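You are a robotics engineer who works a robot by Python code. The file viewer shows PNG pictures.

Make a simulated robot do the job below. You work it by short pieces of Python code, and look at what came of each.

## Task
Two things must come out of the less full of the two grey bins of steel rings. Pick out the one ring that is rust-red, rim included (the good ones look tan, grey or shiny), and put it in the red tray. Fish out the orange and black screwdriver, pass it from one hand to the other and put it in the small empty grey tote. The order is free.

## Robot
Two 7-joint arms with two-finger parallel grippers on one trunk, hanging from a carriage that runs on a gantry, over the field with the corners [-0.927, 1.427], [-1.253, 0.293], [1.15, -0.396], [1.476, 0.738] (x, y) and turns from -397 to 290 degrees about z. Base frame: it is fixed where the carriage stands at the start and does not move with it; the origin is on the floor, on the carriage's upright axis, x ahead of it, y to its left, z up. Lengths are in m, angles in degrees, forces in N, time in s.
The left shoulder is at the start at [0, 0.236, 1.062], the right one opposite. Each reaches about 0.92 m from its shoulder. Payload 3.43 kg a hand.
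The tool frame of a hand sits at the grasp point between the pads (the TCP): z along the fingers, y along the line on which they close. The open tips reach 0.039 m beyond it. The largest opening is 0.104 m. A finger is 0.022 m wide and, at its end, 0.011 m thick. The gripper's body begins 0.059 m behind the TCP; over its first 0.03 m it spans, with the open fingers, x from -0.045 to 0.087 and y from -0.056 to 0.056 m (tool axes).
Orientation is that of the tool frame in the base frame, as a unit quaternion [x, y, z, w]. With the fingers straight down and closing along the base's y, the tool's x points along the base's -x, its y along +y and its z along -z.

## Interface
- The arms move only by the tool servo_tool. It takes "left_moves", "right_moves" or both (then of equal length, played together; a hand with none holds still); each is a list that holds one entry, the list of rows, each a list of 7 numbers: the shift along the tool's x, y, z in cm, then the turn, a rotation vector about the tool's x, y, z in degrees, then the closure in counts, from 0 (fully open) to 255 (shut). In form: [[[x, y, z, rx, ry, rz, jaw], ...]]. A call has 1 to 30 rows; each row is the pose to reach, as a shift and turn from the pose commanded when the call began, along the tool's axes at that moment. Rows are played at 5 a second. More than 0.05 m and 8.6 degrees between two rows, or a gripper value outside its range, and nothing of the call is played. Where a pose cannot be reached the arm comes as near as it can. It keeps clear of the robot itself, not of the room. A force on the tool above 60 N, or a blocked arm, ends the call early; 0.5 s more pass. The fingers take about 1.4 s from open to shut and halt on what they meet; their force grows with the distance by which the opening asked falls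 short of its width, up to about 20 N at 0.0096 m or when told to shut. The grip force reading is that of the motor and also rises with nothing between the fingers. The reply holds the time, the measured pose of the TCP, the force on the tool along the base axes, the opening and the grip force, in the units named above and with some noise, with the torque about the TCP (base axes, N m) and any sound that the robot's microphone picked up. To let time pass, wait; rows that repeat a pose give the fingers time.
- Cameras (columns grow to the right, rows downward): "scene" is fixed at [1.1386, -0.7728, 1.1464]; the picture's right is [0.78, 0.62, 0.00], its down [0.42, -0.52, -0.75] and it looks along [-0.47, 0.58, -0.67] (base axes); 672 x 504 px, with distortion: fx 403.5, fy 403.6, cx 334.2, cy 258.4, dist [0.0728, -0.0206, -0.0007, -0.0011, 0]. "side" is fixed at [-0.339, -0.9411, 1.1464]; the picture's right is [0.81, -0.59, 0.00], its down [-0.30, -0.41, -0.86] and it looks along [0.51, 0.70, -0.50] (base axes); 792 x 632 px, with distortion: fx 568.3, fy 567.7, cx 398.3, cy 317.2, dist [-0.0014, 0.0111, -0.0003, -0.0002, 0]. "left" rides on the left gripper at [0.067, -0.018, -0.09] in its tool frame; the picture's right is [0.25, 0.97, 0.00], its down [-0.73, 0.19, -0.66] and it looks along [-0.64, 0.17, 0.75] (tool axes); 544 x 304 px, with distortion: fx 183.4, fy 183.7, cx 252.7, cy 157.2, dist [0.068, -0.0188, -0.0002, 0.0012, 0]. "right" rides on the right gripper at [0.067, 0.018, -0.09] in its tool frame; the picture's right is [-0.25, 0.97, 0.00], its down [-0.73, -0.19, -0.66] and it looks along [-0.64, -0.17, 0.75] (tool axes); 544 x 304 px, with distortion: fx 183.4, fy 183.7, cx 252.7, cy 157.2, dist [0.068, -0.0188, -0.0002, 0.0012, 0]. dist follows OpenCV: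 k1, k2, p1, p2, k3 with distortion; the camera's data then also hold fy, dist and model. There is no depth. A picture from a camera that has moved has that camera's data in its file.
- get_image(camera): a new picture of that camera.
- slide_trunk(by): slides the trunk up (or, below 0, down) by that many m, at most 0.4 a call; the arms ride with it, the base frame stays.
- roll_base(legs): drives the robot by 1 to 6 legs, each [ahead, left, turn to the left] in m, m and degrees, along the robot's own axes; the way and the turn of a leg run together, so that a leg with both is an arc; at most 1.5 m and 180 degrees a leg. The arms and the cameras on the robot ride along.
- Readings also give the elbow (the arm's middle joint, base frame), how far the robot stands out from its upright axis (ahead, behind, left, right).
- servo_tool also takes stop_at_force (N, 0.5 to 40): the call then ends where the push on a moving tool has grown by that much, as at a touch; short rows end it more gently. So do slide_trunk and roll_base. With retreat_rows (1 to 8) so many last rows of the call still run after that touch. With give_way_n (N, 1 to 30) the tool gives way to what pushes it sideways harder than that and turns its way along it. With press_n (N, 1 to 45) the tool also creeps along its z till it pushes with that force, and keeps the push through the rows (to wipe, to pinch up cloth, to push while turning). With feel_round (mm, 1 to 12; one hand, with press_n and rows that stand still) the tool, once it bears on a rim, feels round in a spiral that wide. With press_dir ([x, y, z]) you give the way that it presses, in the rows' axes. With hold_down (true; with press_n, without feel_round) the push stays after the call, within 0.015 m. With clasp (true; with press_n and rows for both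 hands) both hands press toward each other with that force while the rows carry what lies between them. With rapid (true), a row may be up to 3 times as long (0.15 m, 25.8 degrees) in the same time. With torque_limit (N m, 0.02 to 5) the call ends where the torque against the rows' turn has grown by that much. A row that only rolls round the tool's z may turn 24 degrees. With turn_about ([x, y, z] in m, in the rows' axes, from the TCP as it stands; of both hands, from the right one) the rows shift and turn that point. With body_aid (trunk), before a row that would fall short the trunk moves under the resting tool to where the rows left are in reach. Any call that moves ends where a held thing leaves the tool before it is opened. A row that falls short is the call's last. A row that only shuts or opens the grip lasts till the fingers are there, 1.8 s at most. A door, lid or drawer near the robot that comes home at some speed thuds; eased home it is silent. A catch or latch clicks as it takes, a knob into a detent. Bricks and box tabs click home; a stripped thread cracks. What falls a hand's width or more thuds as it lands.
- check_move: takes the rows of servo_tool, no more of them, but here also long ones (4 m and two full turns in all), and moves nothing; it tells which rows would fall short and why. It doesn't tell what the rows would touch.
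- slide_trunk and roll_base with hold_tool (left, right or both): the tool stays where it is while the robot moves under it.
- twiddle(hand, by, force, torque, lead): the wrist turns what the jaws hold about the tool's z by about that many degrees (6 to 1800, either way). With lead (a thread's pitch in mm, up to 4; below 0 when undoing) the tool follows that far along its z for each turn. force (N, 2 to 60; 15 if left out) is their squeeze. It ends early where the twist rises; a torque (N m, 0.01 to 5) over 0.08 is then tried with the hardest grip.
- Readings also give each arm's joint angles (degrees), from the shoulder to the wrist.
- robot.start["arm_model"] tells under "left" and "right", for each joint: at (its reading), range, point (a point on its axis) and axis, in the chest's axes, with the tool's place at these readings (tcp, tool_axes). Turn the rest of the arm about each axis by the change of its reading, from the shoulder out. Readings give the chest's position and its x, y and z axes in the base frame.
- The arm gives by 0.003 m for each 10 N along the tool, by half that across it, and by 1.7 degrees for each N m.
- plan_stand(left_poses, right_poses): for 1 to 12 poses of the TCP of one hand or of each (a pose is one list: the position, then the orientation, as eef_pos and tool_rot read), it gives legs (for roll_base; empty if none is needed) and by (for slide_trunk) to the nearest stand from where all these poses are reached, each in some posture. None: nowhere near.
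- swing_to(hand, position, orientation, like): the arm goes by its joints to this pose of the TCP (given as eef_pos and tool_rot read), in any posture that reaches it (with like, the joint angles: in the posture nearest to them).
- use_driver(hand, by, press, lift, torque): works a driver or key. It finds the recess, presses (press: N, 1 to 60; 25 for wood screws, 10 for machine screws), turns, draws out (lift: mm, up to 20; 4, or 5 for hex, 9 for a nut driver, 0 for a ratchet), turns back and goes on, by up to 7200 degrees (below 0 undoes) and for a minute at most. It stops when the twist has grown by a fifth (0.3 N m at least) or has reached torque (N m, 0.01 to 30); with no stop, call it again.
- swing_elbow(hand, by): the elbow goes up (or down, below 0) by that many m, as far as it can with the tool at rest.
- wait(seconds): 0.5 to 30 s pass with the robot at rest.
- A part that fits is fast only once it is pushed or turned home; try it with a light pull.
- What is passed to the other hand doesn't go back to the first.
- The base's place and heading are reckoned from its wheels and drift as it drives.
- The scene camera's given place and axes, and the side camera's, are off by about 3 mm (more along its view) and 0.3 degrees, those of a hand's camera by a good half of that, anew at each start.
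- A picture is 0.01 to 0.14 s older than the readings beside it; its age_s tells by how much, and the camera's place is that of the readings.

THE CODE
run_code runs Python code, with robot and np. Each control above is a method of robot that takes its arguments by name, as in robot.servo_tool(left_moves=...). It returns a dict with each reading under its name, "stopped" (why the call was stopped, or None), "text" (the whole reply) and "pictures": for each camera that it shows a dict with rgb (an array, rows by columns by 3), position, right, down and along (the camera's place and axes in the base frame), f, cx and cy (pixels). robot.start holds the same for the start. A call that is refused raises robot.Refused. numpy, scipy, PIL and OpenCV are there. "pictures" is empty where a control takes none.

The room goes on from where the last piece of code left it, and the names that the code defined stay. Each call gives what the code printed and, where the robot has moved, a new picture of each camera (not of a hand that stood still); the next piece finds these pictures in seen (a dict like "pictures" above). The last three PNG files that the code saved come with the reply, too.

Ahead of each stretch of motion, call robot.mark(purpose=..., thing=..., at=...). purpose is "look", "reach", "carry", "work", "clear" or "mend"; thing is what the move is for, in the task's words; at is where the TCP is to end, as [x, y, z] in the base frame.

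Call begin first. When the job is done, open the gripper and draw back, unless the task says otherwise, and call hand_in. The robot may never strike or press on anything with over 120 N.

Request:
begin()

```text
The code runs in /workdir/runs/start0.
time: 0.0
left_eef_pos: [0.5228, -0.0111, 0.854]
left_tool_rot: [0.0, 1.0, -0.001, 0.0]
left_contact_force: [0.4, 0.2, -0.8]
left_ft_torque: [0.02, 0.0, 0.01]
left_grip_width: 0.1041
left_gripper_force: 0.0
left_joint angles: [-25.3, 22.6, 58.4, 37.1, 105.8, 163.9, 131.1]
left_elbow: [0.2062, 0.1406, 0.9271]
right_eef_pos: [0.2949, -0.2733, 0.7667]
right_tool_rot: [-0.001, 1.0, -0.001, 0.0]
right_contact_force: [0.0, 0.7, 0.3]
right_ft_torque: [0.0, -0.01, 0.0]
right_grip_width: 0.104
right_gripper_force: 0.0
right_joint angles: [7.5, -59.1, 77.3, 99.9, 105.8, 163.9, 98.3]
right_elbow: [-0.0519, -0.2275, 0.836]
trunk travel left (down, up): [-0.075, 0.565]
robot x, y, heading: [0.0015, -0.0017, -0.2]
stands out: [0.586, 0.215, 0.33, 0.341]
chest position: [-0.0013, -0.0009, 1.0614]
chest axes: [[1.0, 0.0, 0.0], [0.0, 1.0, 0.0], [0.0, 0.0, 1.0]]
at 0 s; pictures: scene, right, left, side
```

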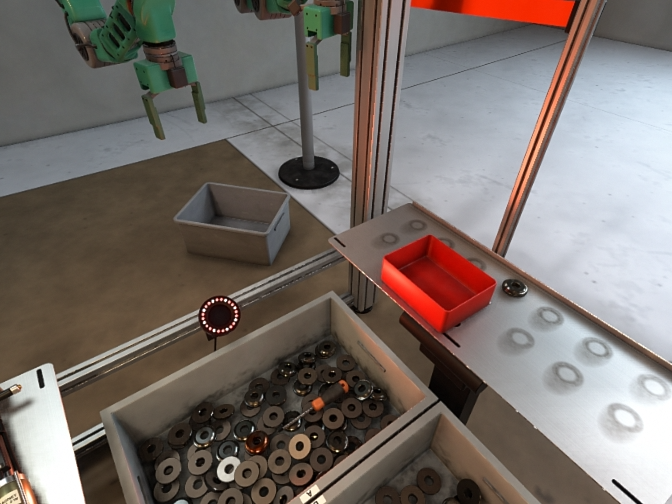

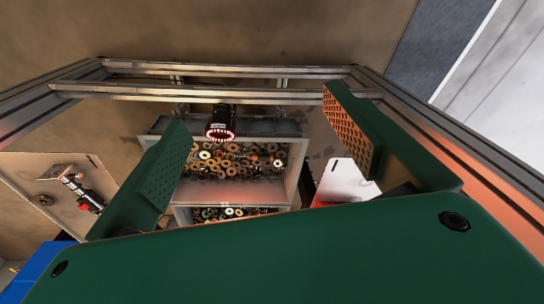

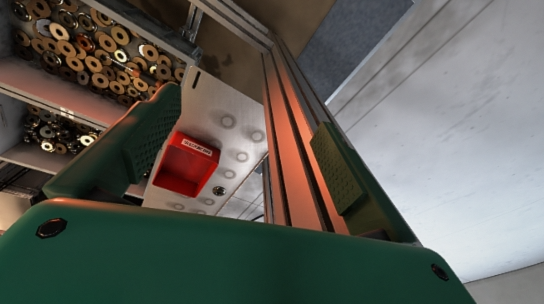

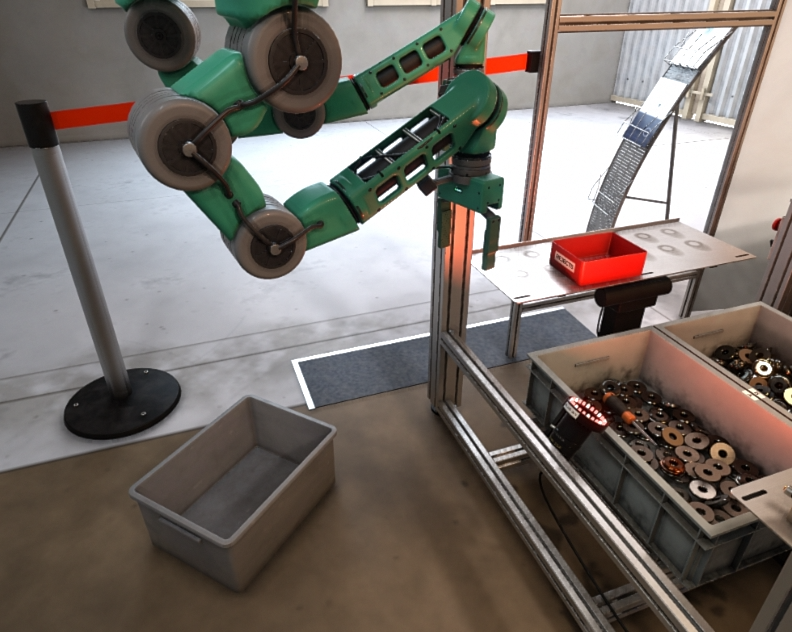

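```python
import cv2, json
from PIL import Image
S=robot.start
print(S.keys())
for k,v in S['pictures'].items():
    print(k,{a:(b if a!='rgb' else b.shape) for a,b in v.items()})
print(S['arm_model'])
def crop(p,box,s,name):
    im=Image.fromarray(p['rgb']).crop(box)
    im=im.resize((int(im.width*s),int(im.height*s)),Image.LANCZOS); im.save(name)
P0=S['pictures']
crop(P0['scene'],(80,270,520,504),3,'a.png')
crop(P0['side'],(500,280,792,600),4,'b.png')
crop(P0['right'],(130,80,400,240),5,'c.png')
```

```text
dict_keys(['stopped', 'text', 'time', 'left_eef_pos', 'left_tool_rot', 'left_contact_force', 'left_ft_torque', 'left_grip_width', 'left_gripper_force', 'left_joint angles', 'left_elbow', 'right_eef_pos', 'right_tool_rot', 'right_contact_force', 'right_ft_torque', 'right_grip_width', 'right_gripper_force', 'right_joint angles', 'right_elbow', 'trunk travel left (down, up)', 'robot x, y, heading', 'stands out', 'chest position', 'chest axes', 'pictures', 'arm_model'])
scene {'position': array([ 1.1386, -0.7728,  1.1464]), 'right': array([0.7814, 0.624 , 0.    ]), 'down': array([ 0.4162, -0.5211, -0.7451]), 'along': array([-0.465 ,  0.5822, -0.6669]), 'f': 403.5, 'cx': 334.2, 'cy': 258.4, 'fy': 403.6, 'dist': array([ 0.0728, -0.0206, -0.0007, -0.0011,  0.    ]), 'model': 'radial', 'age_s': 0.025, 'rgb': (504, 672, 3)}
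right {'position': array([ 0.2276, -0.257 ,  0.8564]), 'right': array([2.531e-01, 9.675e-01, 8.000e-04]), 'down': array([ 0.7304, -0.1917,  0.6556]), 'along': array([ 0.6344, -0.1653, -0.7551]), 'f': 183.4, 'cx': 252.7, 'cy': 157.2, 'fy': 183.7, 'dist': array([ 0.068 , -0.0188, -0.0002,  0.0012,  0.    ]), 'model': 'radial', 'age_s': 0.039, 'rgb': (304, 544, 3)}
left {'position': array([ 0.4554, -0.0295,  0.9429]), 'right': array([-2.534e-01,  9.673e-01,  5.000e-04]), 'down': array([0.7298, 0.1909, 0.6564]), 'along': array([ 0.6348,  0.1667, -0.7544]), 'f': 183.4, 'cx': 252.7, 'cy': 157.2, 'fy': 183.7, 'dist': array([ 0.068 , -0.0188, -0.0002,  0.0012,  0.    ]), 'model': 'radial', 'age_s': 0.045, 'rgb': (304, 544, 3)}
side {'position': array([-0.339 , -0.9411,  1.1464]), 'right': array([ 0.8052, -0.593 ,  0.    ]), 'down': array([-0.2988, -0.4057, -0.8638]), 'along': array([ 0.5123,  0.6955, -0.5038]), 'f': 568.3, 'cx': 398.3, 'cy': 317.2, 'fy': 567.7, 'dist': array([-0.0014,  0.0111, -0.0003, -0.0002,  0.    ]), 'model': 'radial', 'age_s': 0.041, 'rgb': (632, 792, 3)}
{'left': {'at': [-25.28, 22.58, 58.4, 37.07, 105.82, 163.86, 131.1], 'range': [[-107.0, 107.0], [-66.0, 124.0], [-26.0, 95.0], [2.0, 147.0], [-164.0, 164.0], [-164.0, 164.0], [-172.0, 172.0]], 'point': [[0.0, 0.2359, 0.1028], [0.0, 0.2359, 0.0], [0.0561, 0.2094, -0.1493], [0.2059, 0.1387, -0.1376], [0.318, 0.0857, -0.1141], [0.5223, -0.0108, 0.0063], [0.5223, -0.0108, -0.0637]], 'axis': [[0.0, 0.0, 1.0], [-0.4271, -0.9042, 0.0], [-0.4271, -0.9042, 0.0], [-0.4271, -0.9042, 0.0], [-0.798, 0.377, -0.4701], [-0.6525, 0.5693, 0.5002], [0.0, 0.0, 1.0]], 'slides': [False, False, False, False, False, False, False], 'tcp': [0.5224, -0.0108, -0.2082], 'tool_axes': [[-1.0, 0.0001, 0.0], [0.0001, 1.0, 0.0], [0.0, 0.0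, -1.0]]}, 'right': {'at': [7.52, -59.09, 77.29, 99.86, 105.82, 163.86, 98.31], 'range': [[-107.0, 107.0], [-66.0, 124.0], [-26.0, 95.0], [2.0, 147.0], [-164.0, 164.0], [-164.0, 164.0], [-172.0, 172.0]], 'point': [[0.0, -0.2359, 0.1028], [0.0, -0.2359, 0.0], [-0.1375, -0.2178, -0.083], [-0.0521, -0.229, -0.2249], [0.0708, -0.2453, -0.2014], [0.2949, -0.2748, -0.0809], [0.2949, -0.2748, -0.1509]], 'axis': [[0.0, 0.0, -1.0], [-0.1308, -0.9914, 0.0], [-0.1308, -0.9914, 0.0], [-0.1308, -0.9914, 0.0], [0.8749, -0.1155, 0.4703], [0.857, 0.125, -0.5], [0.0002, -0.0001, -1.0]], 'slides': [False, False, False, False, False, False, False], 'tcp': [0.2949, -0.2748, -0.2954], 'tool_axes': [[-1.0, 0.0001, -0.0002], [0.0001, 1.0, -0.0001], [0.0002, -0.0001, -1.0]]}}
at 0 s; pictures: a.png, b.png, c.png
```

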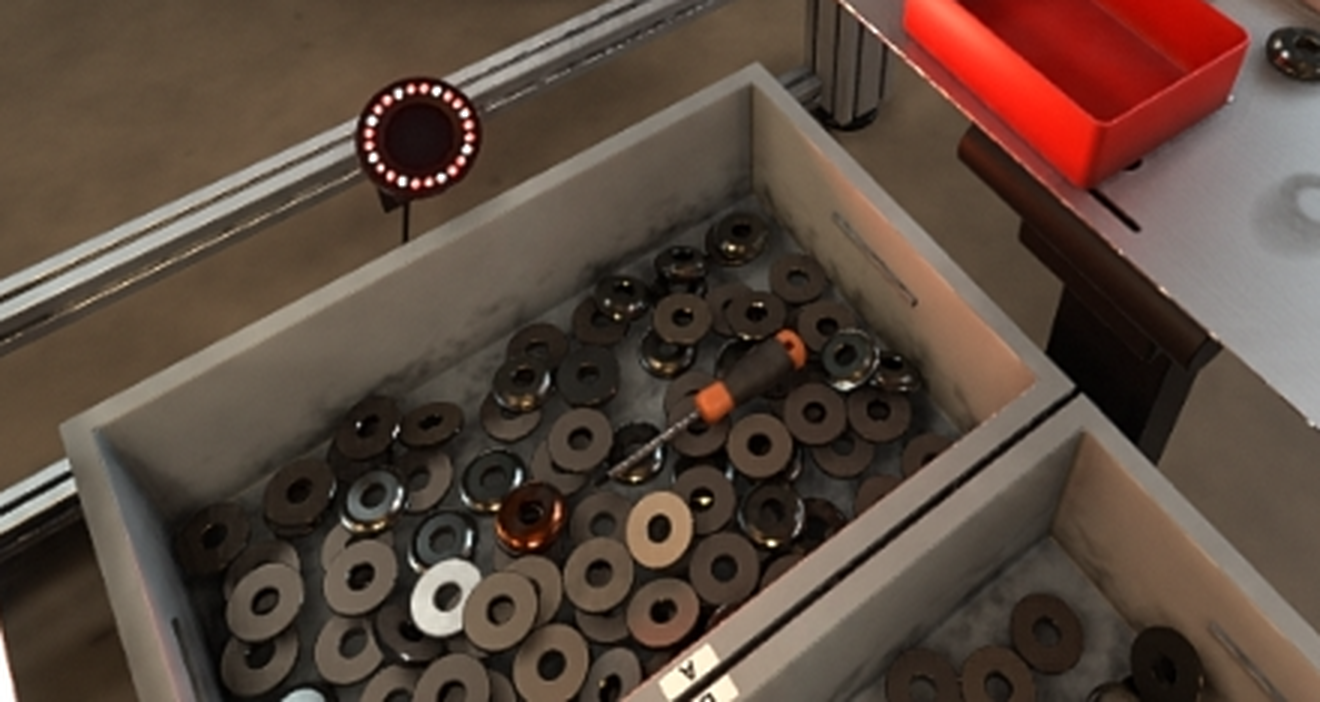

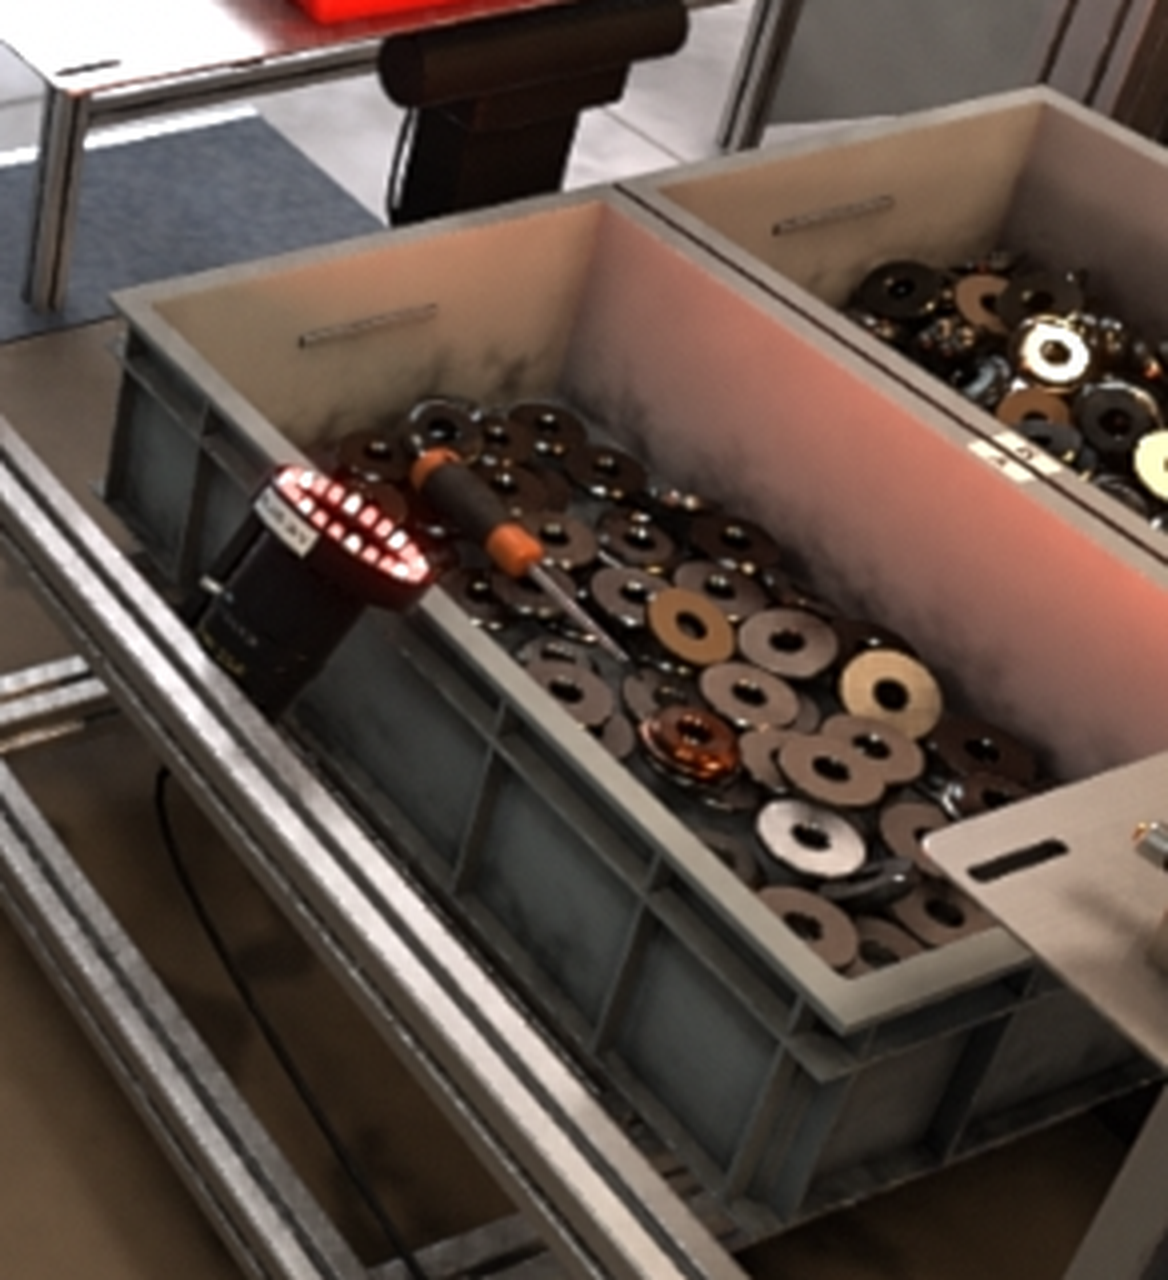

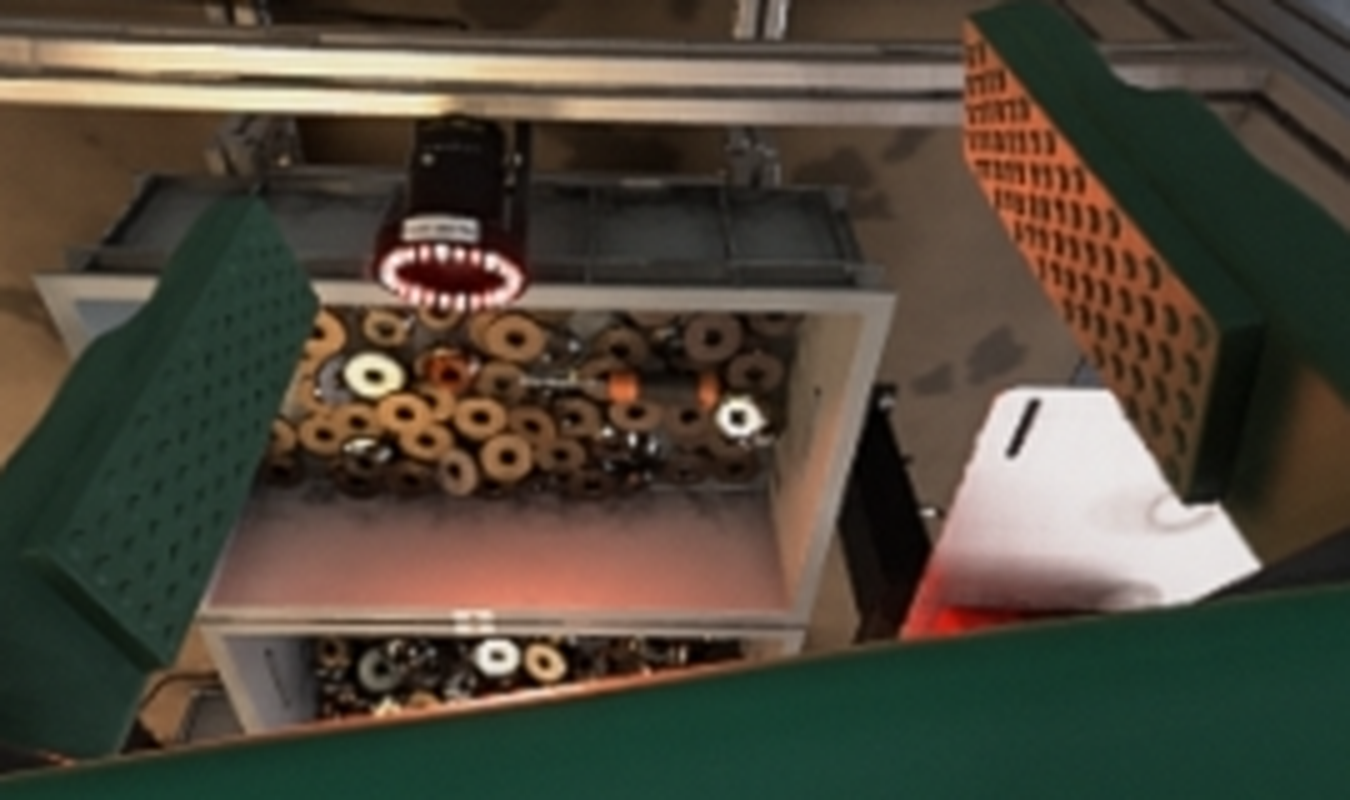

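```python
from scipy.spatial.transform import Rotation as R
def Kof(p): return np.array([[p['f'],0,p['cx']],[0,p['fy'],p['cy']],[0,0,1.]])
def Rof(p): return np.stack([p['right'],p['down'],p['along']],1)
def ray(p,uv):
    n=cv2.undistortPointsIter(np.array([[uv]],float),Kof(p),np.array(p['dist'],float),None,None,(3,100,1e-9))[0,0]
    d=Rof(p)@np.array([n[0],n[1],1.]); return np.array(p['position']),d/np.linalg.norm(d)
def proj(p,X):
    X=np.atleast_2d(np.array(X,float)); c=(X-p['position'])@Rof(p)
    return cv2.projectPoints(c,np.zeros(3),np.zeros(3),Kof(p),np.array(p['dist'],float))[0][:,0]
def tri(*obs):
    A=np.zeros((3,3));b=np.zeros(3);rs=[]
    for p,uv in obs:
        o,d=ray(p,uv);M=np.eye(3)-np.outer(d,d);A+=M;b+=M@o;rs.append((o,M))
    X=np.linalg.solve(A,b)
    return X.round(4),[round(float(np.linalg.norm(M@(X-o))),4) for o,M in rs]
def onz(p,uv,z):
    o,d=ray(p,uv);return (o+d*(z-o[2])/d[2]).round(4)
def gcrop(p,box,s,name,step=10,gamma=1.0):
    rgb=p['rgb']
    if gamma!=1: rgb=(255*(rgb/255.)**gamma).astype(np.uint8)
    im=np.array(Image.fromarray(rgb).crop(box).resize(((box[2]-box[0])*s,(box[3]-box[1])*s),Image.LANCZOS))
    for u in range((box[0]//step+1)*step,box[2],step):
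        x=int((u-box[0]+.5)*s); cv2.line(im,(x,0),(x,8),(0,255,255),1); 
        if u%(2*step)==0: cv2.putText(im,str(u),(x-12,20),0,.4,(0,255,255),1)
    for v in range((box[1]//step+1)*step,box[3],step):
        y=int((v-box[1]+.5)*s); cv2.line(im,(0,y),(8,y),(0,255,255),1)
        if v%(2*step)==0: cv2.putText(im,str(v),(10,y+4),0,.4,(0,255,255),1)
    Image.fromarray(im).save(name)
sc,sd,rc,lc=P0['scene'],P0['side'],P0['right'],P0['left']
A=lambda x,y:(80+x/3-.5,270+y/3-.5)
B=lambda x,y:(500+x/4-.5,280+y/4-.5)
C=lambda x,y:(130+x/5-.5,80+y/5-.5)
print('ring',tri((sc,A(531,512)),(sd,B(691,736)),(rc,C(449,370))))
print('sd collar',tri((sc,A(714,402)),(sd,B(514,549)),(rc,C(623,388))))
print('sd end',tri((sc,A(790,349)),(sd,B(436,469)),(rc,C(708,388))))
print('sd tip',tri((sc,A(598,481)),(sd,B(636,666))))
print('bin near-left',tri((sc,A(757,63)),(sd,B(110,297)),(rc,C(895,294))))
print('bin near-right',tri((sc,A(62,428)),(sd,B(845,1030)),(rc,C(35,277))))
print('bin far-left',tri((sc,A(1075,388)),(sd,B(612,185)),(rc,C(808,622))))
print('lamp',tri((sc,A(419,135)),(sd,B(352,523)),(rc,C(452,277))))
gcrop(sc,(320,180,560,360),5,'a.png')
gcrop(sd,(420,180,792,400),3,'b.png')
gcrop(lc,(0,0,300,230),4,'c.png',gamma=.7)
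```

```text
ring (array([ 0.7282, -0.5478,  0.1967]), [0.0038, 0.0071, 0.0065])
sd collar (array([ 0.7839, -0.3937,  0.2029]), [0.0039, 0.0063, 0.0047])
sd end (array([ 0.8049, -0.3172,  0.2058]), [0.0042, 0.0084, 0.0072])
sd tip (array([ 0.7559, -0.4989,  0.2031]), [0.0048, 0.0048])
bin near-left (array([ 0.6434, -0.1625,  0.3261]), [0.003, 0.0054, 0.0042])
bin near-right (array([ 0.4815, -0.7355,  0.3224]), [0.0042, 0.0045, 0.0033])
bin far-left (array([ 1.0288, -0.2703,  0.3229]), [0.0014, 0.0078, 0.0073])
lamp (array([ 0.5151, -0.4377,  0.3853]), [0.0047, 0.006, 0.0047])
at 0 s; pictures: a.png, b.png, c.png
```

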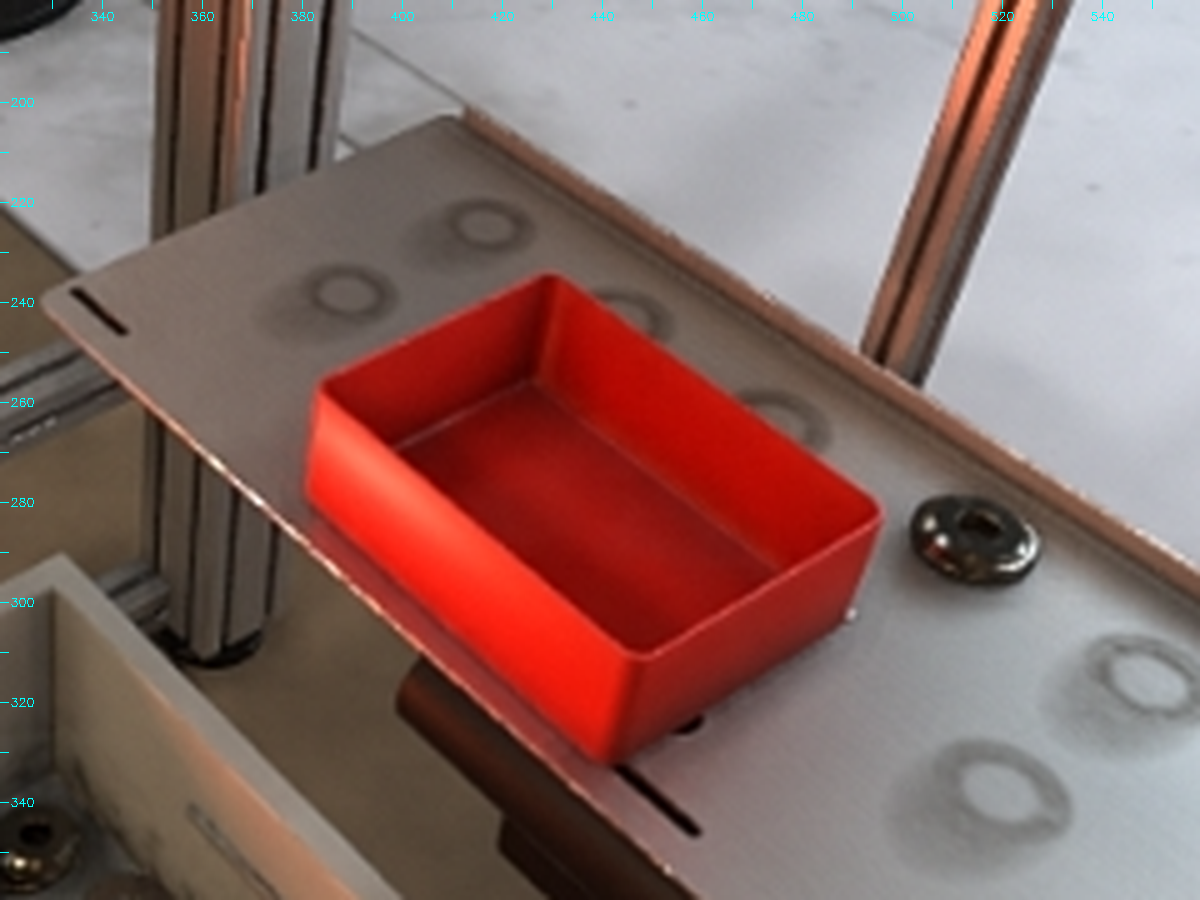

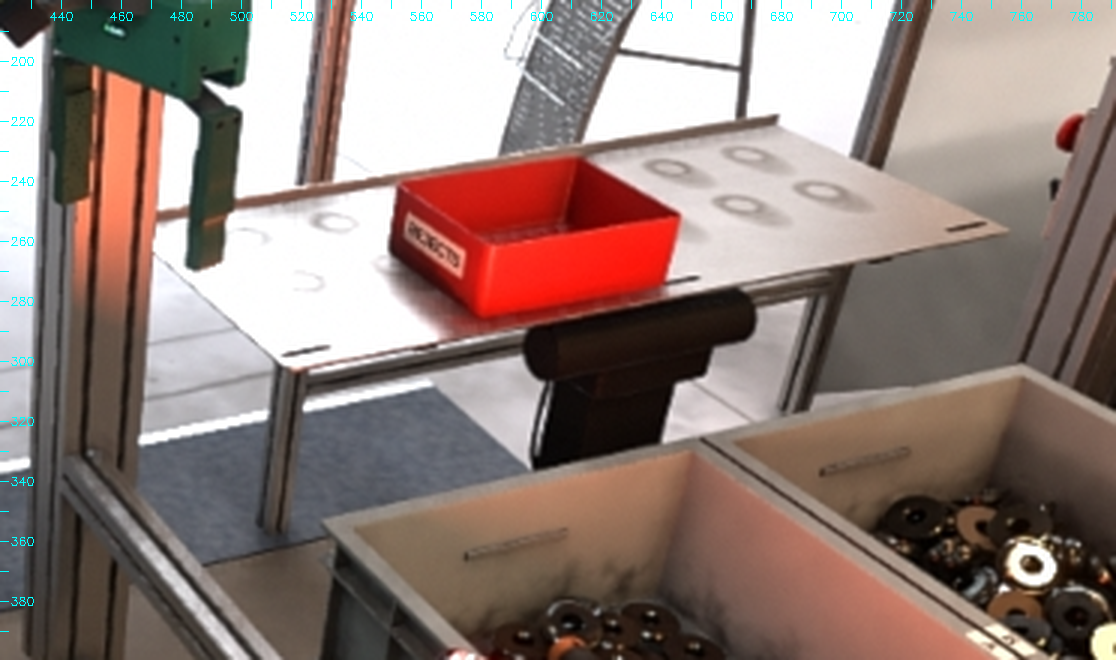

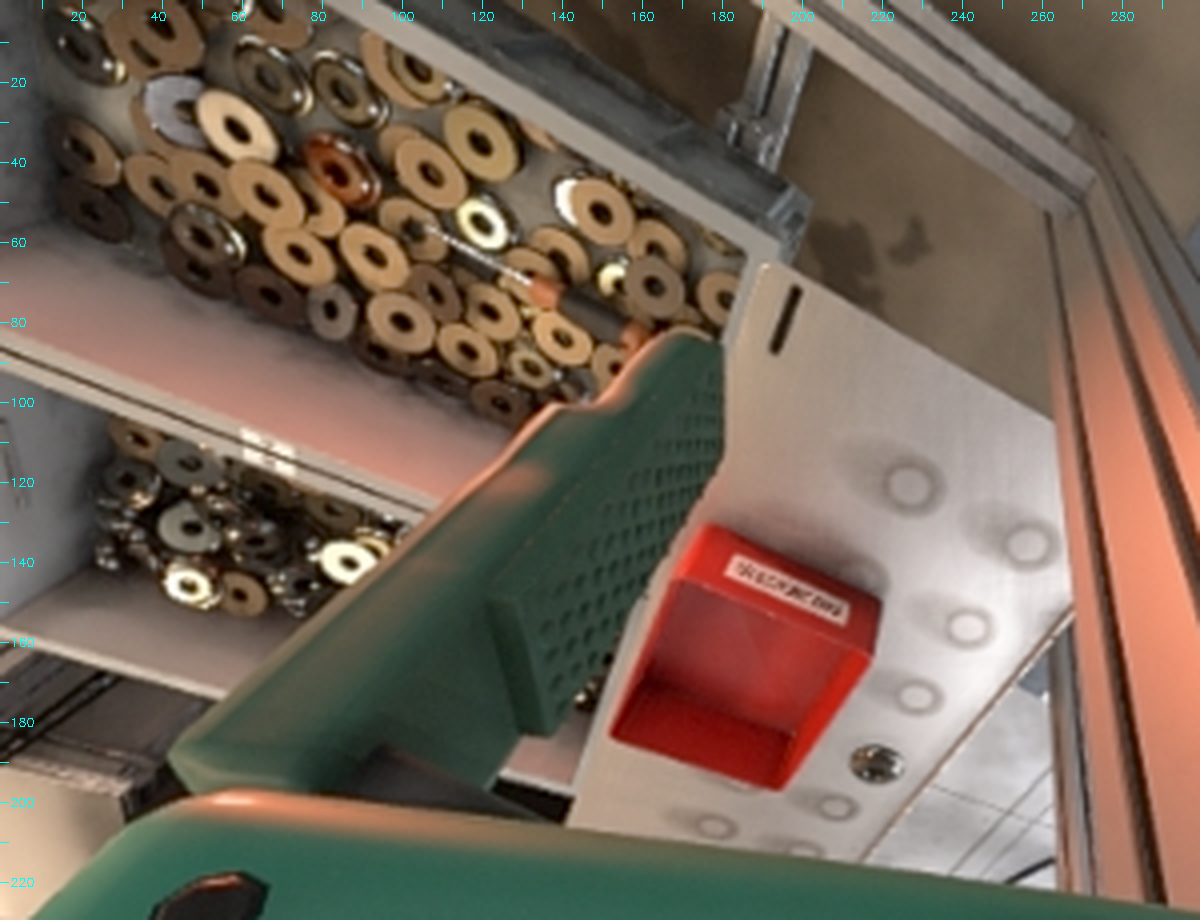

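```python
gcrop(sc,(130,130,400,340),4,'a.png')
gcrop(sd,(100,370,380,620),4,'b.png')
gcrop(rc,(0,30,544,304),2,'c.png',step=20,gamma=.8)
```

```text
at 0 s; pictures: a.png, b.png, c.png
```

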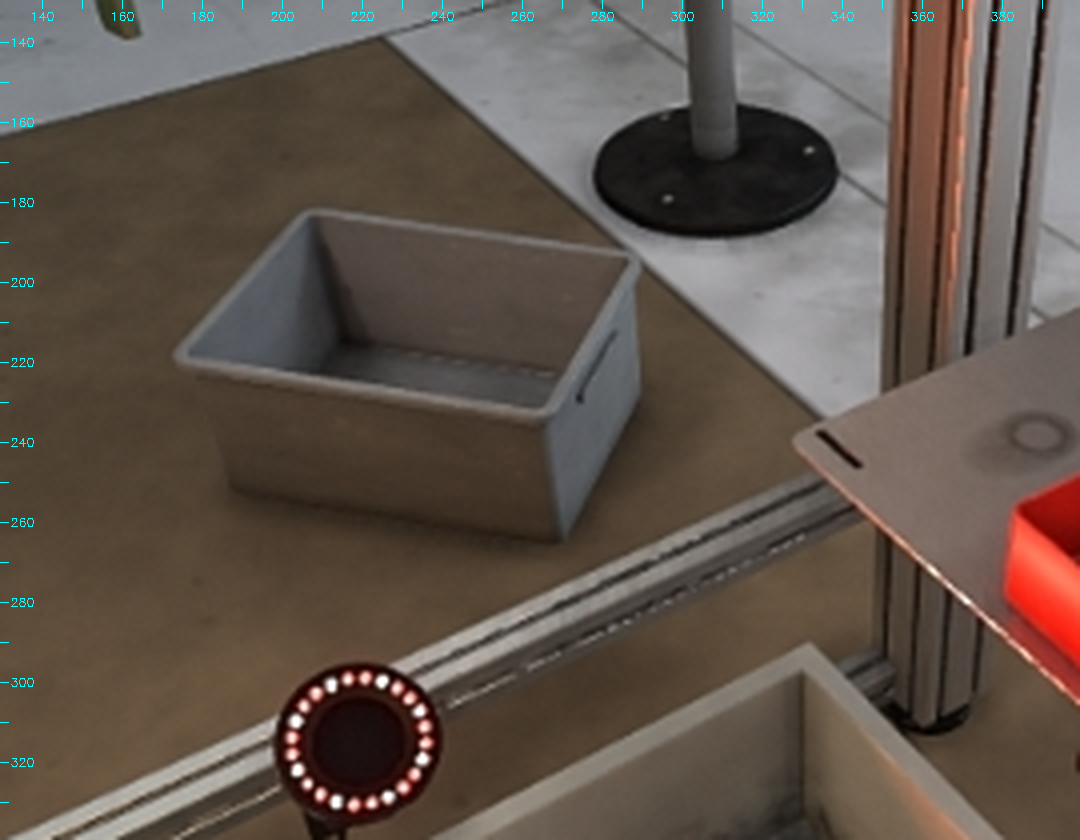

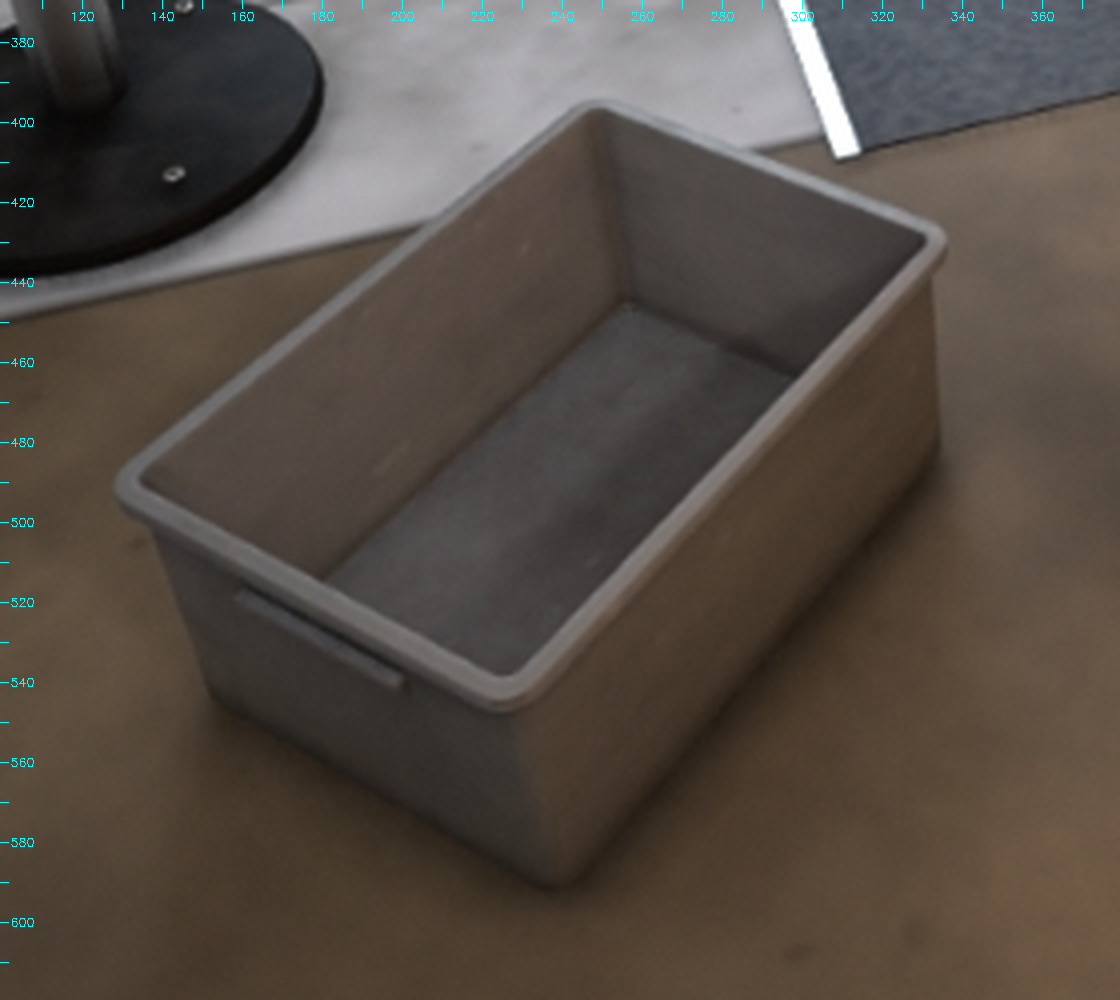

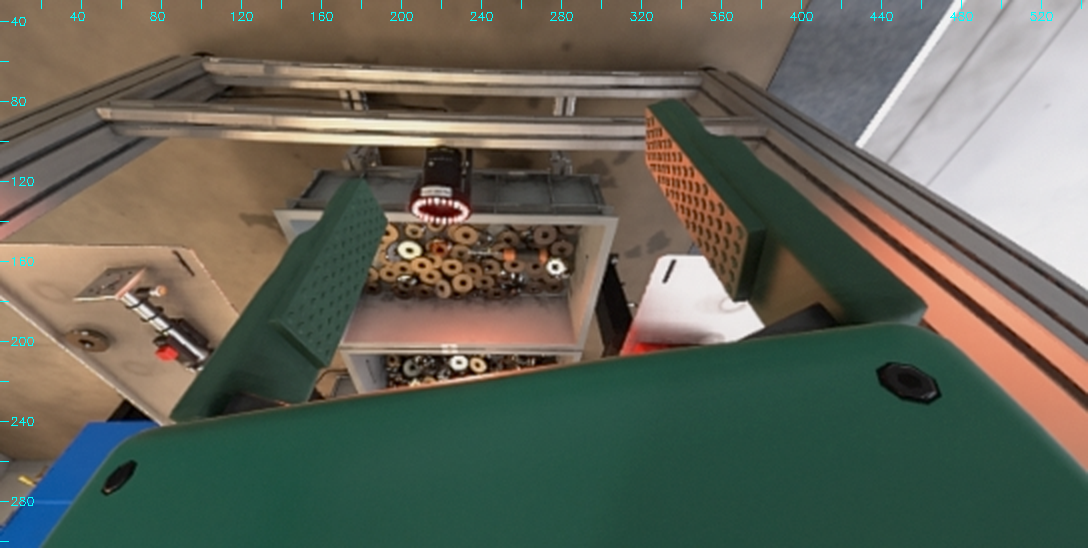

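```python
gcrop(sd,(380,0,792,632),2,'a.png',step=20)
gcrop(sc,(0,0,672,504),2,'b.png',step=20)
gcrop(lc,(0,0,544,304),2,'c.png',step=20,gamma=.8)
```

```text
at 0 s; pictures: a.png, b.png, c.png
```

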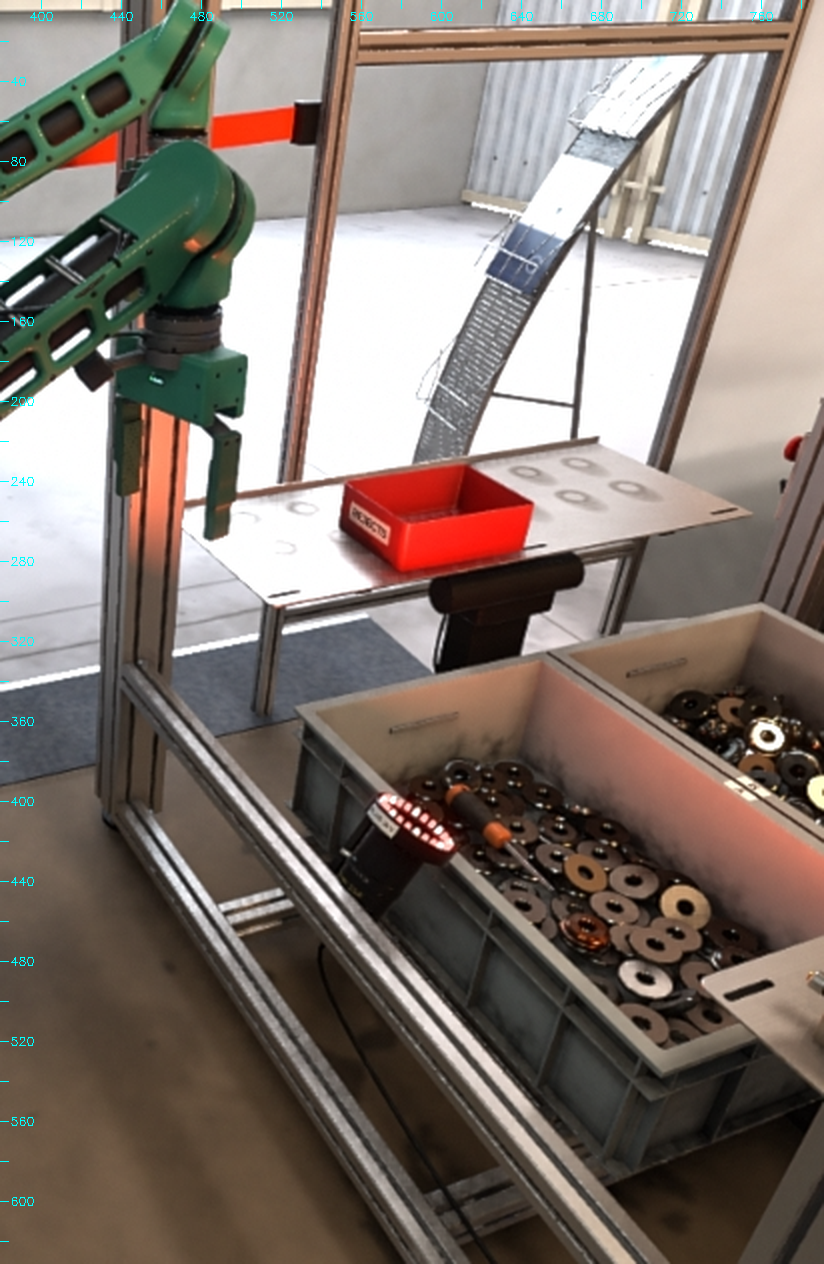

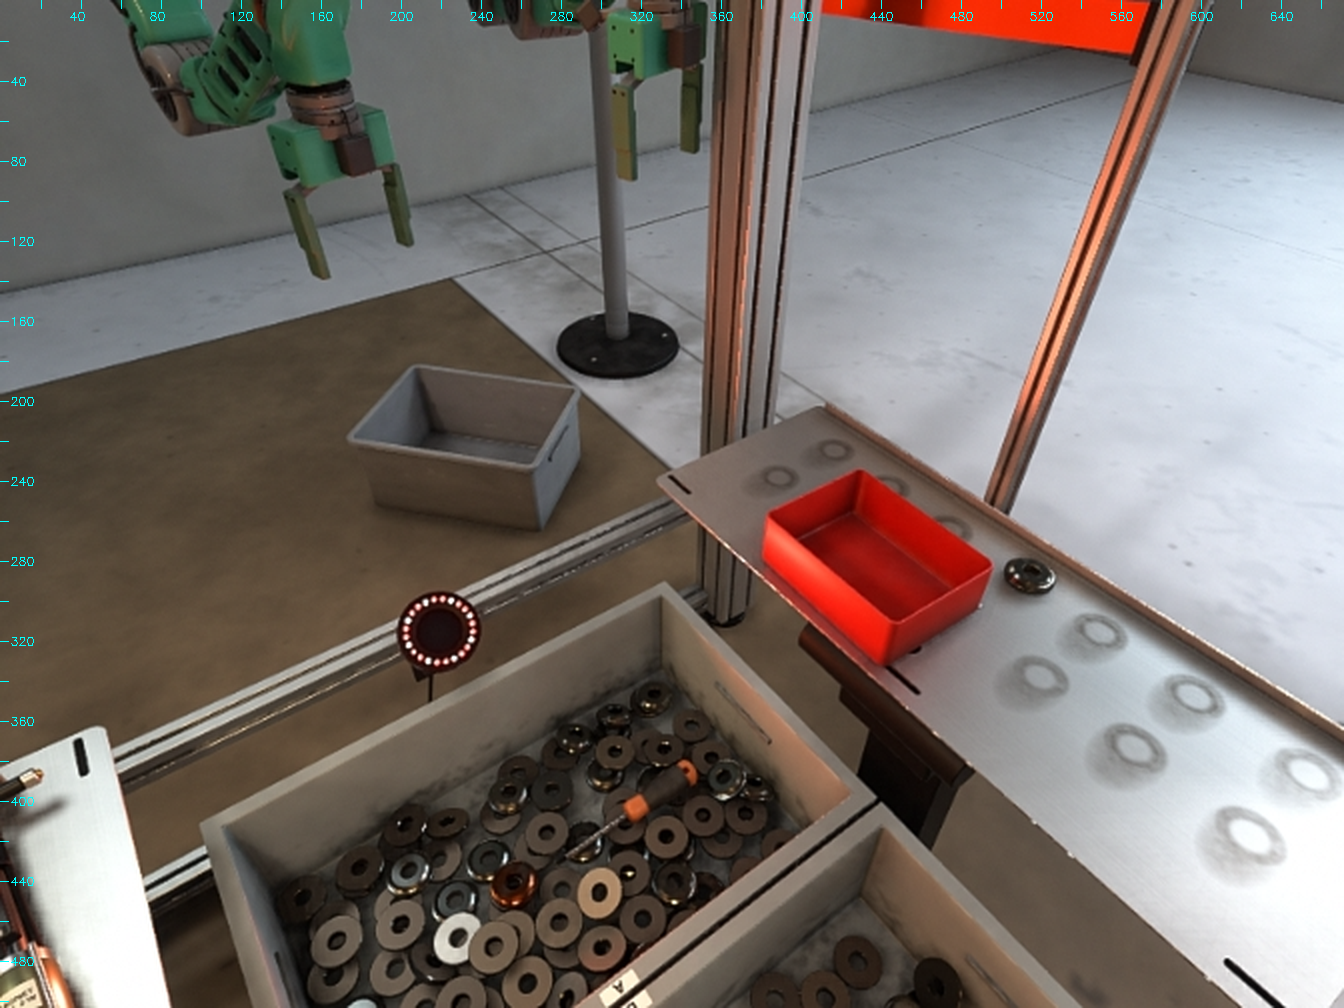

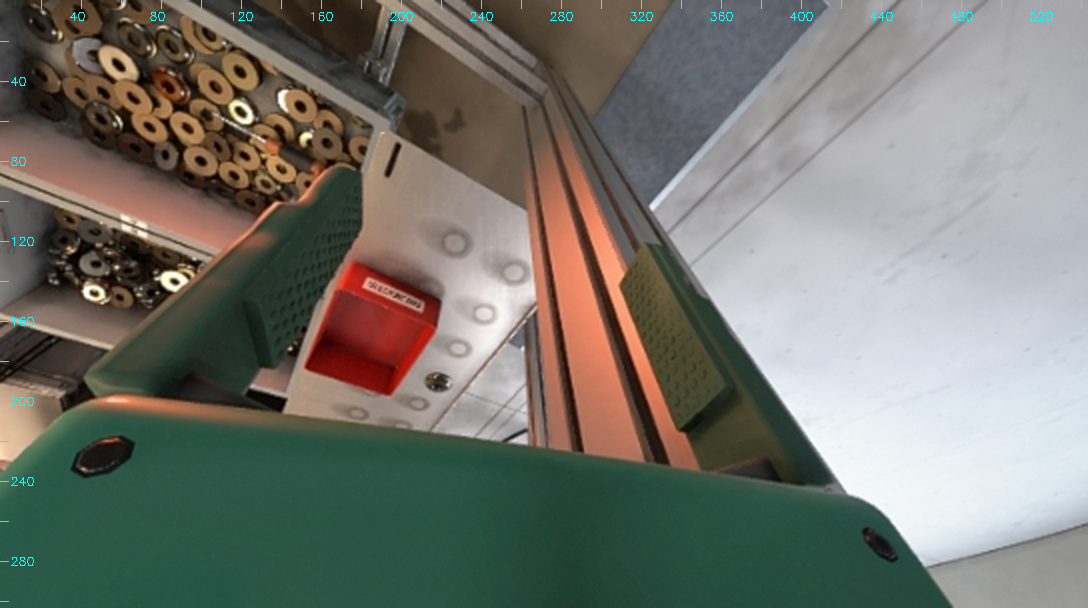

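```python
from scipy.optimize import least_squares
def G(b0,b1,s): return lambda x,y:(b0+x/s-.5,b1+y/s-.5)
s5=G(320,180,5); d3=G(420,180,3); l4=G(0,0,4); s4=G(130,130,4); d4=G(100,370,4); s2=G(0,0,2); d2=G(380,0,2); r2=G(0,30,2); l2=G(0,0,2)
pts={
'ring':dict(scene=A(531,512),side=B(691,736),right=C(449,370),left=l4(340,171)),
'collar':dict(scene=A(714,402),side=B(514,549),right=C(623,388),left=l4(543,292)),
'end':dict(scene=A(790,349),side=B(436,469),right=C(708,388)),
'tip':dict(scene=A(598,481),side=B(636,666)),
'bNL':dict(scene=A(757,63),side=B(110,297),right=C(895,294)),
'bNR':dict(scene=A(62,428),side=B(845,1030),right=C(35,277)),
'bFL':dict(scene=A(1075,388),side=B(612,185),right=C(808,622)),
'lamp':dict(scene=A(419,135),side=B(352,523),right=C(452,277)),
'white':dict(scene=A(450,597),side=B(811,834),right=C(374,375),left=l4(237,128)),
'r1':dict(scene=A(598,573),side=B(749,694),right=C(481,416),left=l4(375,256)),
'r2':dict(scene=A(500,609),side=B(830,767),right=C(405,413),left=l4(267,196)),
'r3':dict(scene=A(580,438),side=B(567,691),right=C(514,338),left=l4(481,142)),
'tNR':dict(scene=s5(319,386),side=d3(486,245),left=l4(677,580)),
'tNL':dict(scene=s5(548,274),side=d3(399,183),left=l4(872,652)),
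'tFL':dict(scene=s5(880,511),side=d3(581,157),left=l4(785,790)),
'tFR':dict(scene=s5(635,658),side=d3(680,215),left=l4(612,737)),
'slot':dict(scene=s5(100,311),side=d3(305,351),left=l4(787,320),right=C(1022,427)),
'slotR':dict(scene=s2(81,757),side=B(1018,860),right=r2(184,263)),
'lab':dict(scene=A(688,671),side=B(1003,458),right=C(474,616),left=l4(272,442)),
'T1':dict(scene=s4(310,213),side=d4(122,484)),
'T2':dict(scene=s4(637,258),side=d4(595,103)),
'T3':dict(scene=s4(548,415),side=d4(940,237)),
'T4':dict(scene=s4(180,357),side=d4(507,692)),
'm1':dict(scene=s5(348,292),side=d3(305,281),left=l4(911,484)),
'm2':dict(scene=s5(487,226),side=d3(248,237),left=l4(1028,545)),
}
cams=['scene','side','right','left']
def adj(p,v):
    q=dict(p); Rm=R.from_rotvec(v[3:]).as_matrix()@Rof(p)
    q['position']=np.array(p['position'])+v[:3]; q['right'],q['down'],q['along']=Rm[:,0],Rm[:,1],Rm[:,2]; return q
names=list(pts)
X0=np.array([tri(*[(P0[c],uv) for c,uv in pts[n].items()])[0] for n in names])
sig={'scene':(.003,.3),'side':(.003,.3),'right':(.002,.2),'left':(.002,.2)}
def res(x):
    cs={c:adj(P0[c],x[6*i:6*i+6]) for i,c in enumerate(cams)}; X=x[24:].reshape(-1,3); r=[]
    for n,Xn in zip(names,X):
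        for c,uv in pts[n].items(): r+=list((proj(cs[c],Xn)[0]-uv)/.6)
    for i,c in enumerate(cams): r+=list(x[6*i:6*i+3]/sig[c][0])+list(x[6*i+3:6*i+6]/np.radians(sig[c][1]))
    return np.array(r)
sol=least_squares(res,np.r_[np.zeros(24),X0.ravel()],loss='soft_l1')
CAL={c:sol.x[6*i:6*i+6] for i,c in enumerate(cams)}
CS={c:adj(P0[c],CAL[c]) for c in cams}
for c in cams: print(c,(CAL[c][:3]*1000).round(1),np.degrees(CAL[c][3:]).round(2))
W={n:X for n,X in zip(names,sol.x[24:].reshape(-1,3))}
for n in names: print(n,W[n].round(4),[np.linalg.norm(proj(CS[c],W[n])[0]-uv).round(1) for c,uv in pts[n].items()])
```

```text
scene [ 0.4  1.6 -3.5] [-0.02  0.09 -0.19]
side [-0.6 -1.5 -0.8] [-0.28  0.19  0.06]
right [ 0.3 -0.1  1.4] [-0.05 -0.22 -0.  ]
left [-0.2  0.   0.2] [ 0.01 -0.08 -0.13]
ring [ 0.7303 -0.5485  0.1931] [np.float64(0.1), np.float64(0.1), np.float64(0.6), np.float64(0.3)]
collar [ 0.7853 -0.3952  0.1991] [np.float64(0.3), np.float64(0.7), np.float64(0.3), np.float64(1.1)]
end [ 0.8071 -0.3184  0.202 ] [np.float64(0.2), np.float64(0.3), np.float64(0.4)]
tip [ 0.7546 -0.4989  0.1946] [np.float64(0.4), np.float64(0.4)]
bNL [ 0.6457 -0.162   0.3205] [np.float64(0.2), np.float64(0.4), np.float64(0.3)]
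bNR [ 0.4814 -0.7366  0.3193] [np.float64(0.3), np.float64(0.3), np.float64(0.5)]
bFL [ 1.0299 -0.2719  0.3202] [np.float64(0.4), np.float64(0.9), np.float64(0.5)]
lamp [ 0.5167 -0.4385  0.3815] [np.float64(0.2), np.float64(0.1), np.float64(0.3)]
white [ 0.7239 -0.6256  0.1846] [np.float64(0.5), np.float64(0.2), np.float64(0.3), np.float64(0.5)]
r1 [ 0.7997 -0.5462  0.1843] [np.float64(0.1), np.float64(0.2), np.float64(0.1), np.float64(0.4)]
r2 [ 0.7658 -0.6102  0.1979] [np.float64(0.2), np.float64(0.3), np.float64(0.1), np.float64(0.3)]
r3 [ 0.7137 -0.4804  0.1836] [np.float64(0.0), np.float64(0.6), np.float64(0.3), np.float64(14.1)]
tNR [ 0.8032 -0.1715  0.5419] [np.float64(0.2), np.float64(1.9), np.float64(1.1)]
tNL [ 0.844 -0.037  0.541] [np.float64(0.3), np.float64(0.2), np.float64(0.7)]
tFL [ 1.0289 -0.0931  0.5406] [np.float64(0.2), np.float64(1.3), np.float64(0.9)]
tFR [ 0.9865 -0.2287  0.5409] [np.float64(0.2), np.float64(0.2), np.float64(0.3)]
slot [ 0.6421 -0.1241  0.4719] [np.float64(0.1), np.float64(0.4), np.float64(0.3), np.float64(0.3)]
slotR [ 0.4559 -0.7735  0.4729] [np.float64(0.1), np.float64(0.1), np.float64(0.3)]
lab [ 0.9317 -0.5852  0.3232] [np.float64(0.2), np.float64(0.5), np.float64(0.1), np.float64(0.9)]
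T1 [-0.2923  0.1165  0.1813] [np.float64(0.1), np.float64(0.1)]
T2 [0.0537 0.2777 0.1806] [np.float64(0.0), np.float64(0.0)]
T3 [0.1737 0.0253 0.1792] [np.float64(0.1), np.float64(0.1)]
T4 [-0.1735 -0.1375  0.1811] [np.float64(0.1), np.float64(0.0)]
m1 [ 0.7361 -0.0329  0.473 ] [np.float64(0.4), np.float64(0.5), np.float64(0.4)]
m2 [0.7642 0.0637 0.4728] [np.float64(0.2), np.float64(0.2), np.float64(0.2)]
at 0 s; pictures: none, as the robot has not moved
```

```python
th=np.arctan2(-0.396-0.293,1.15+1.253); print(np.degrees(th))
U=np.array([np.cos(th),np.sin(th),0]);V=np.array([-np.sin(th),np.cos(th),0]);Z=np.array([0,0,1.])
RS=np.stack([U,V,Z],1)
st=lambda X:(np.array(X)@RS).round(4)
bs=lambda X:RS@np.array(X,float)
for n in names: print(n,st(W[n]))
for c in [[-0.927,1.427,0],[-1.253,.293,0],[1.15,-.396,0],[1.476,.738,0]]: print(st(c))
sc,sd,rc,lc=[CS[c] for c in cams]
print('post foot',st(tri((sc,s4(930,722)),(sd,d2(125,820)))[0]))
print('rail end at post', st(tri((sd,d2(140,662)),(rc,r2(757,120)))[0]), st(tri((sd,d2(140,662)),(lc,l4(1095,175)))[0]))
print('stanchion',st(tri((sc,s4(714,152)),(sd,d4(75,95)))[0]))
def quat(x,z):
    z=np.array(z,float);z/=np.linalg.norm(z);x=np.array(x,float);x=x-z*(x@z);x/=np.linalg.norm(x)
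    return R.from_matrix(np.stack([x,np.cross(z,x),z],1)).as_quat()
q=quat(-U,-Z)
ringp=list(W['ring']+[0,0,.025])+list(q); sdp=list((W['collar']+W['end'])/2+[0,0,.02])+list(quat(V,-Z)); trayp=[.916,-.133,.53]+list(q)
for nm,kw in dict(rring=dict(right_poses=[ringp]),lring=dict(left_poses=[ringp]),rsd=dict(right_poses=[sdp]),lsd=dict(left_poses=[sdp]),rall=dict(right_poses=[ringp,sdp,trayp]),lall=dict(left_poses=[ringp,sdp,trayp])).items():
    try: print(nm,robot.plan_stand(**kw)['text'])
    except Exception as e: print(nm,e)
```

```text
-15.998916861877765
ring [ 0.8532 -0.326   0.1931]
collar [ 0.8638 -0.1634  0.1991]
end [ 0.8636 -0.0836  0.202 ]
tip [ 0.8629 -0.2716  0.1946]
bNL [0.6654 0.0223 0.3205]
bNR [ 0.6658 -0.5754  0.3193]
bFL [1.065  0.0225 0.3202]
lamp [ 0.6175 -0.2791  0.3815]
white [ 0.8683 -0.4019  0.1846]
r1 [ 0.9192 -0.3046  0.1843]
r2 [ 0.9043 -0.3755  0.1979]
r3 [ 0.8185 -0.2651  0.1836]
tNR [0.8193 0.0565 0.5419]
tNL [0.8215 0.1971 0.541 ]
tFL [1.0147 0.1941 0.5406]
tFR [1.0113 0.052  0.5409]
slot [0.6515 0.0577 0.4719]
slotR [ 0.6515 -0.6179  0.4729]
lab [ 1.0569 -0.3057  0.3232]
T1 [-0.313   0.0314  0.1813]
T2 [-0.0249  0.2818  0.1806]
T3 [0.16   0.0722 0.1792]
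T4 [-0.1289 -0.18    0.1811]
m1 [0.7166 0.1713 0.473 ]
m2 [0.7171 0.2718 0.4728]
[-1.2844  1.1162  0.    ]
[-1.2852 -0.0637  0.    ]
[ 1.2146 -0.0637  0.    ]
[1.2154 1.1162 0.    ]
post foot [ 0.5459  0.248  -0.0151]
rail end at post [0.4951 0.1588 0.3465] [0.5178 0.1995 0.3187]
stanchion [-0.3951  0.614   0.0379]
rring legs: [[0.7262, -0.2714, 0.0]]
by: 0.0
lring legs: [[0.9546, -0.3369, 0.0], [0.0, 0.0, 90.0]]
by: 0.0
rsd legs: [[0.75, -0.15, 0.0]]
by: 0.0
lsd legs: [[0.628, -0.2432, 0.0], [0.0, 0.0, -90.0]]
by: 0.0
rall legs: [[0.75, -0.15, 0.0]]
by: 0.0
lall legs: [[0.9546, -0.3369, 0.0], [0.0, 0.0, 90.0]]
by: 0.0
at 0 s; pictures: scene, side
```

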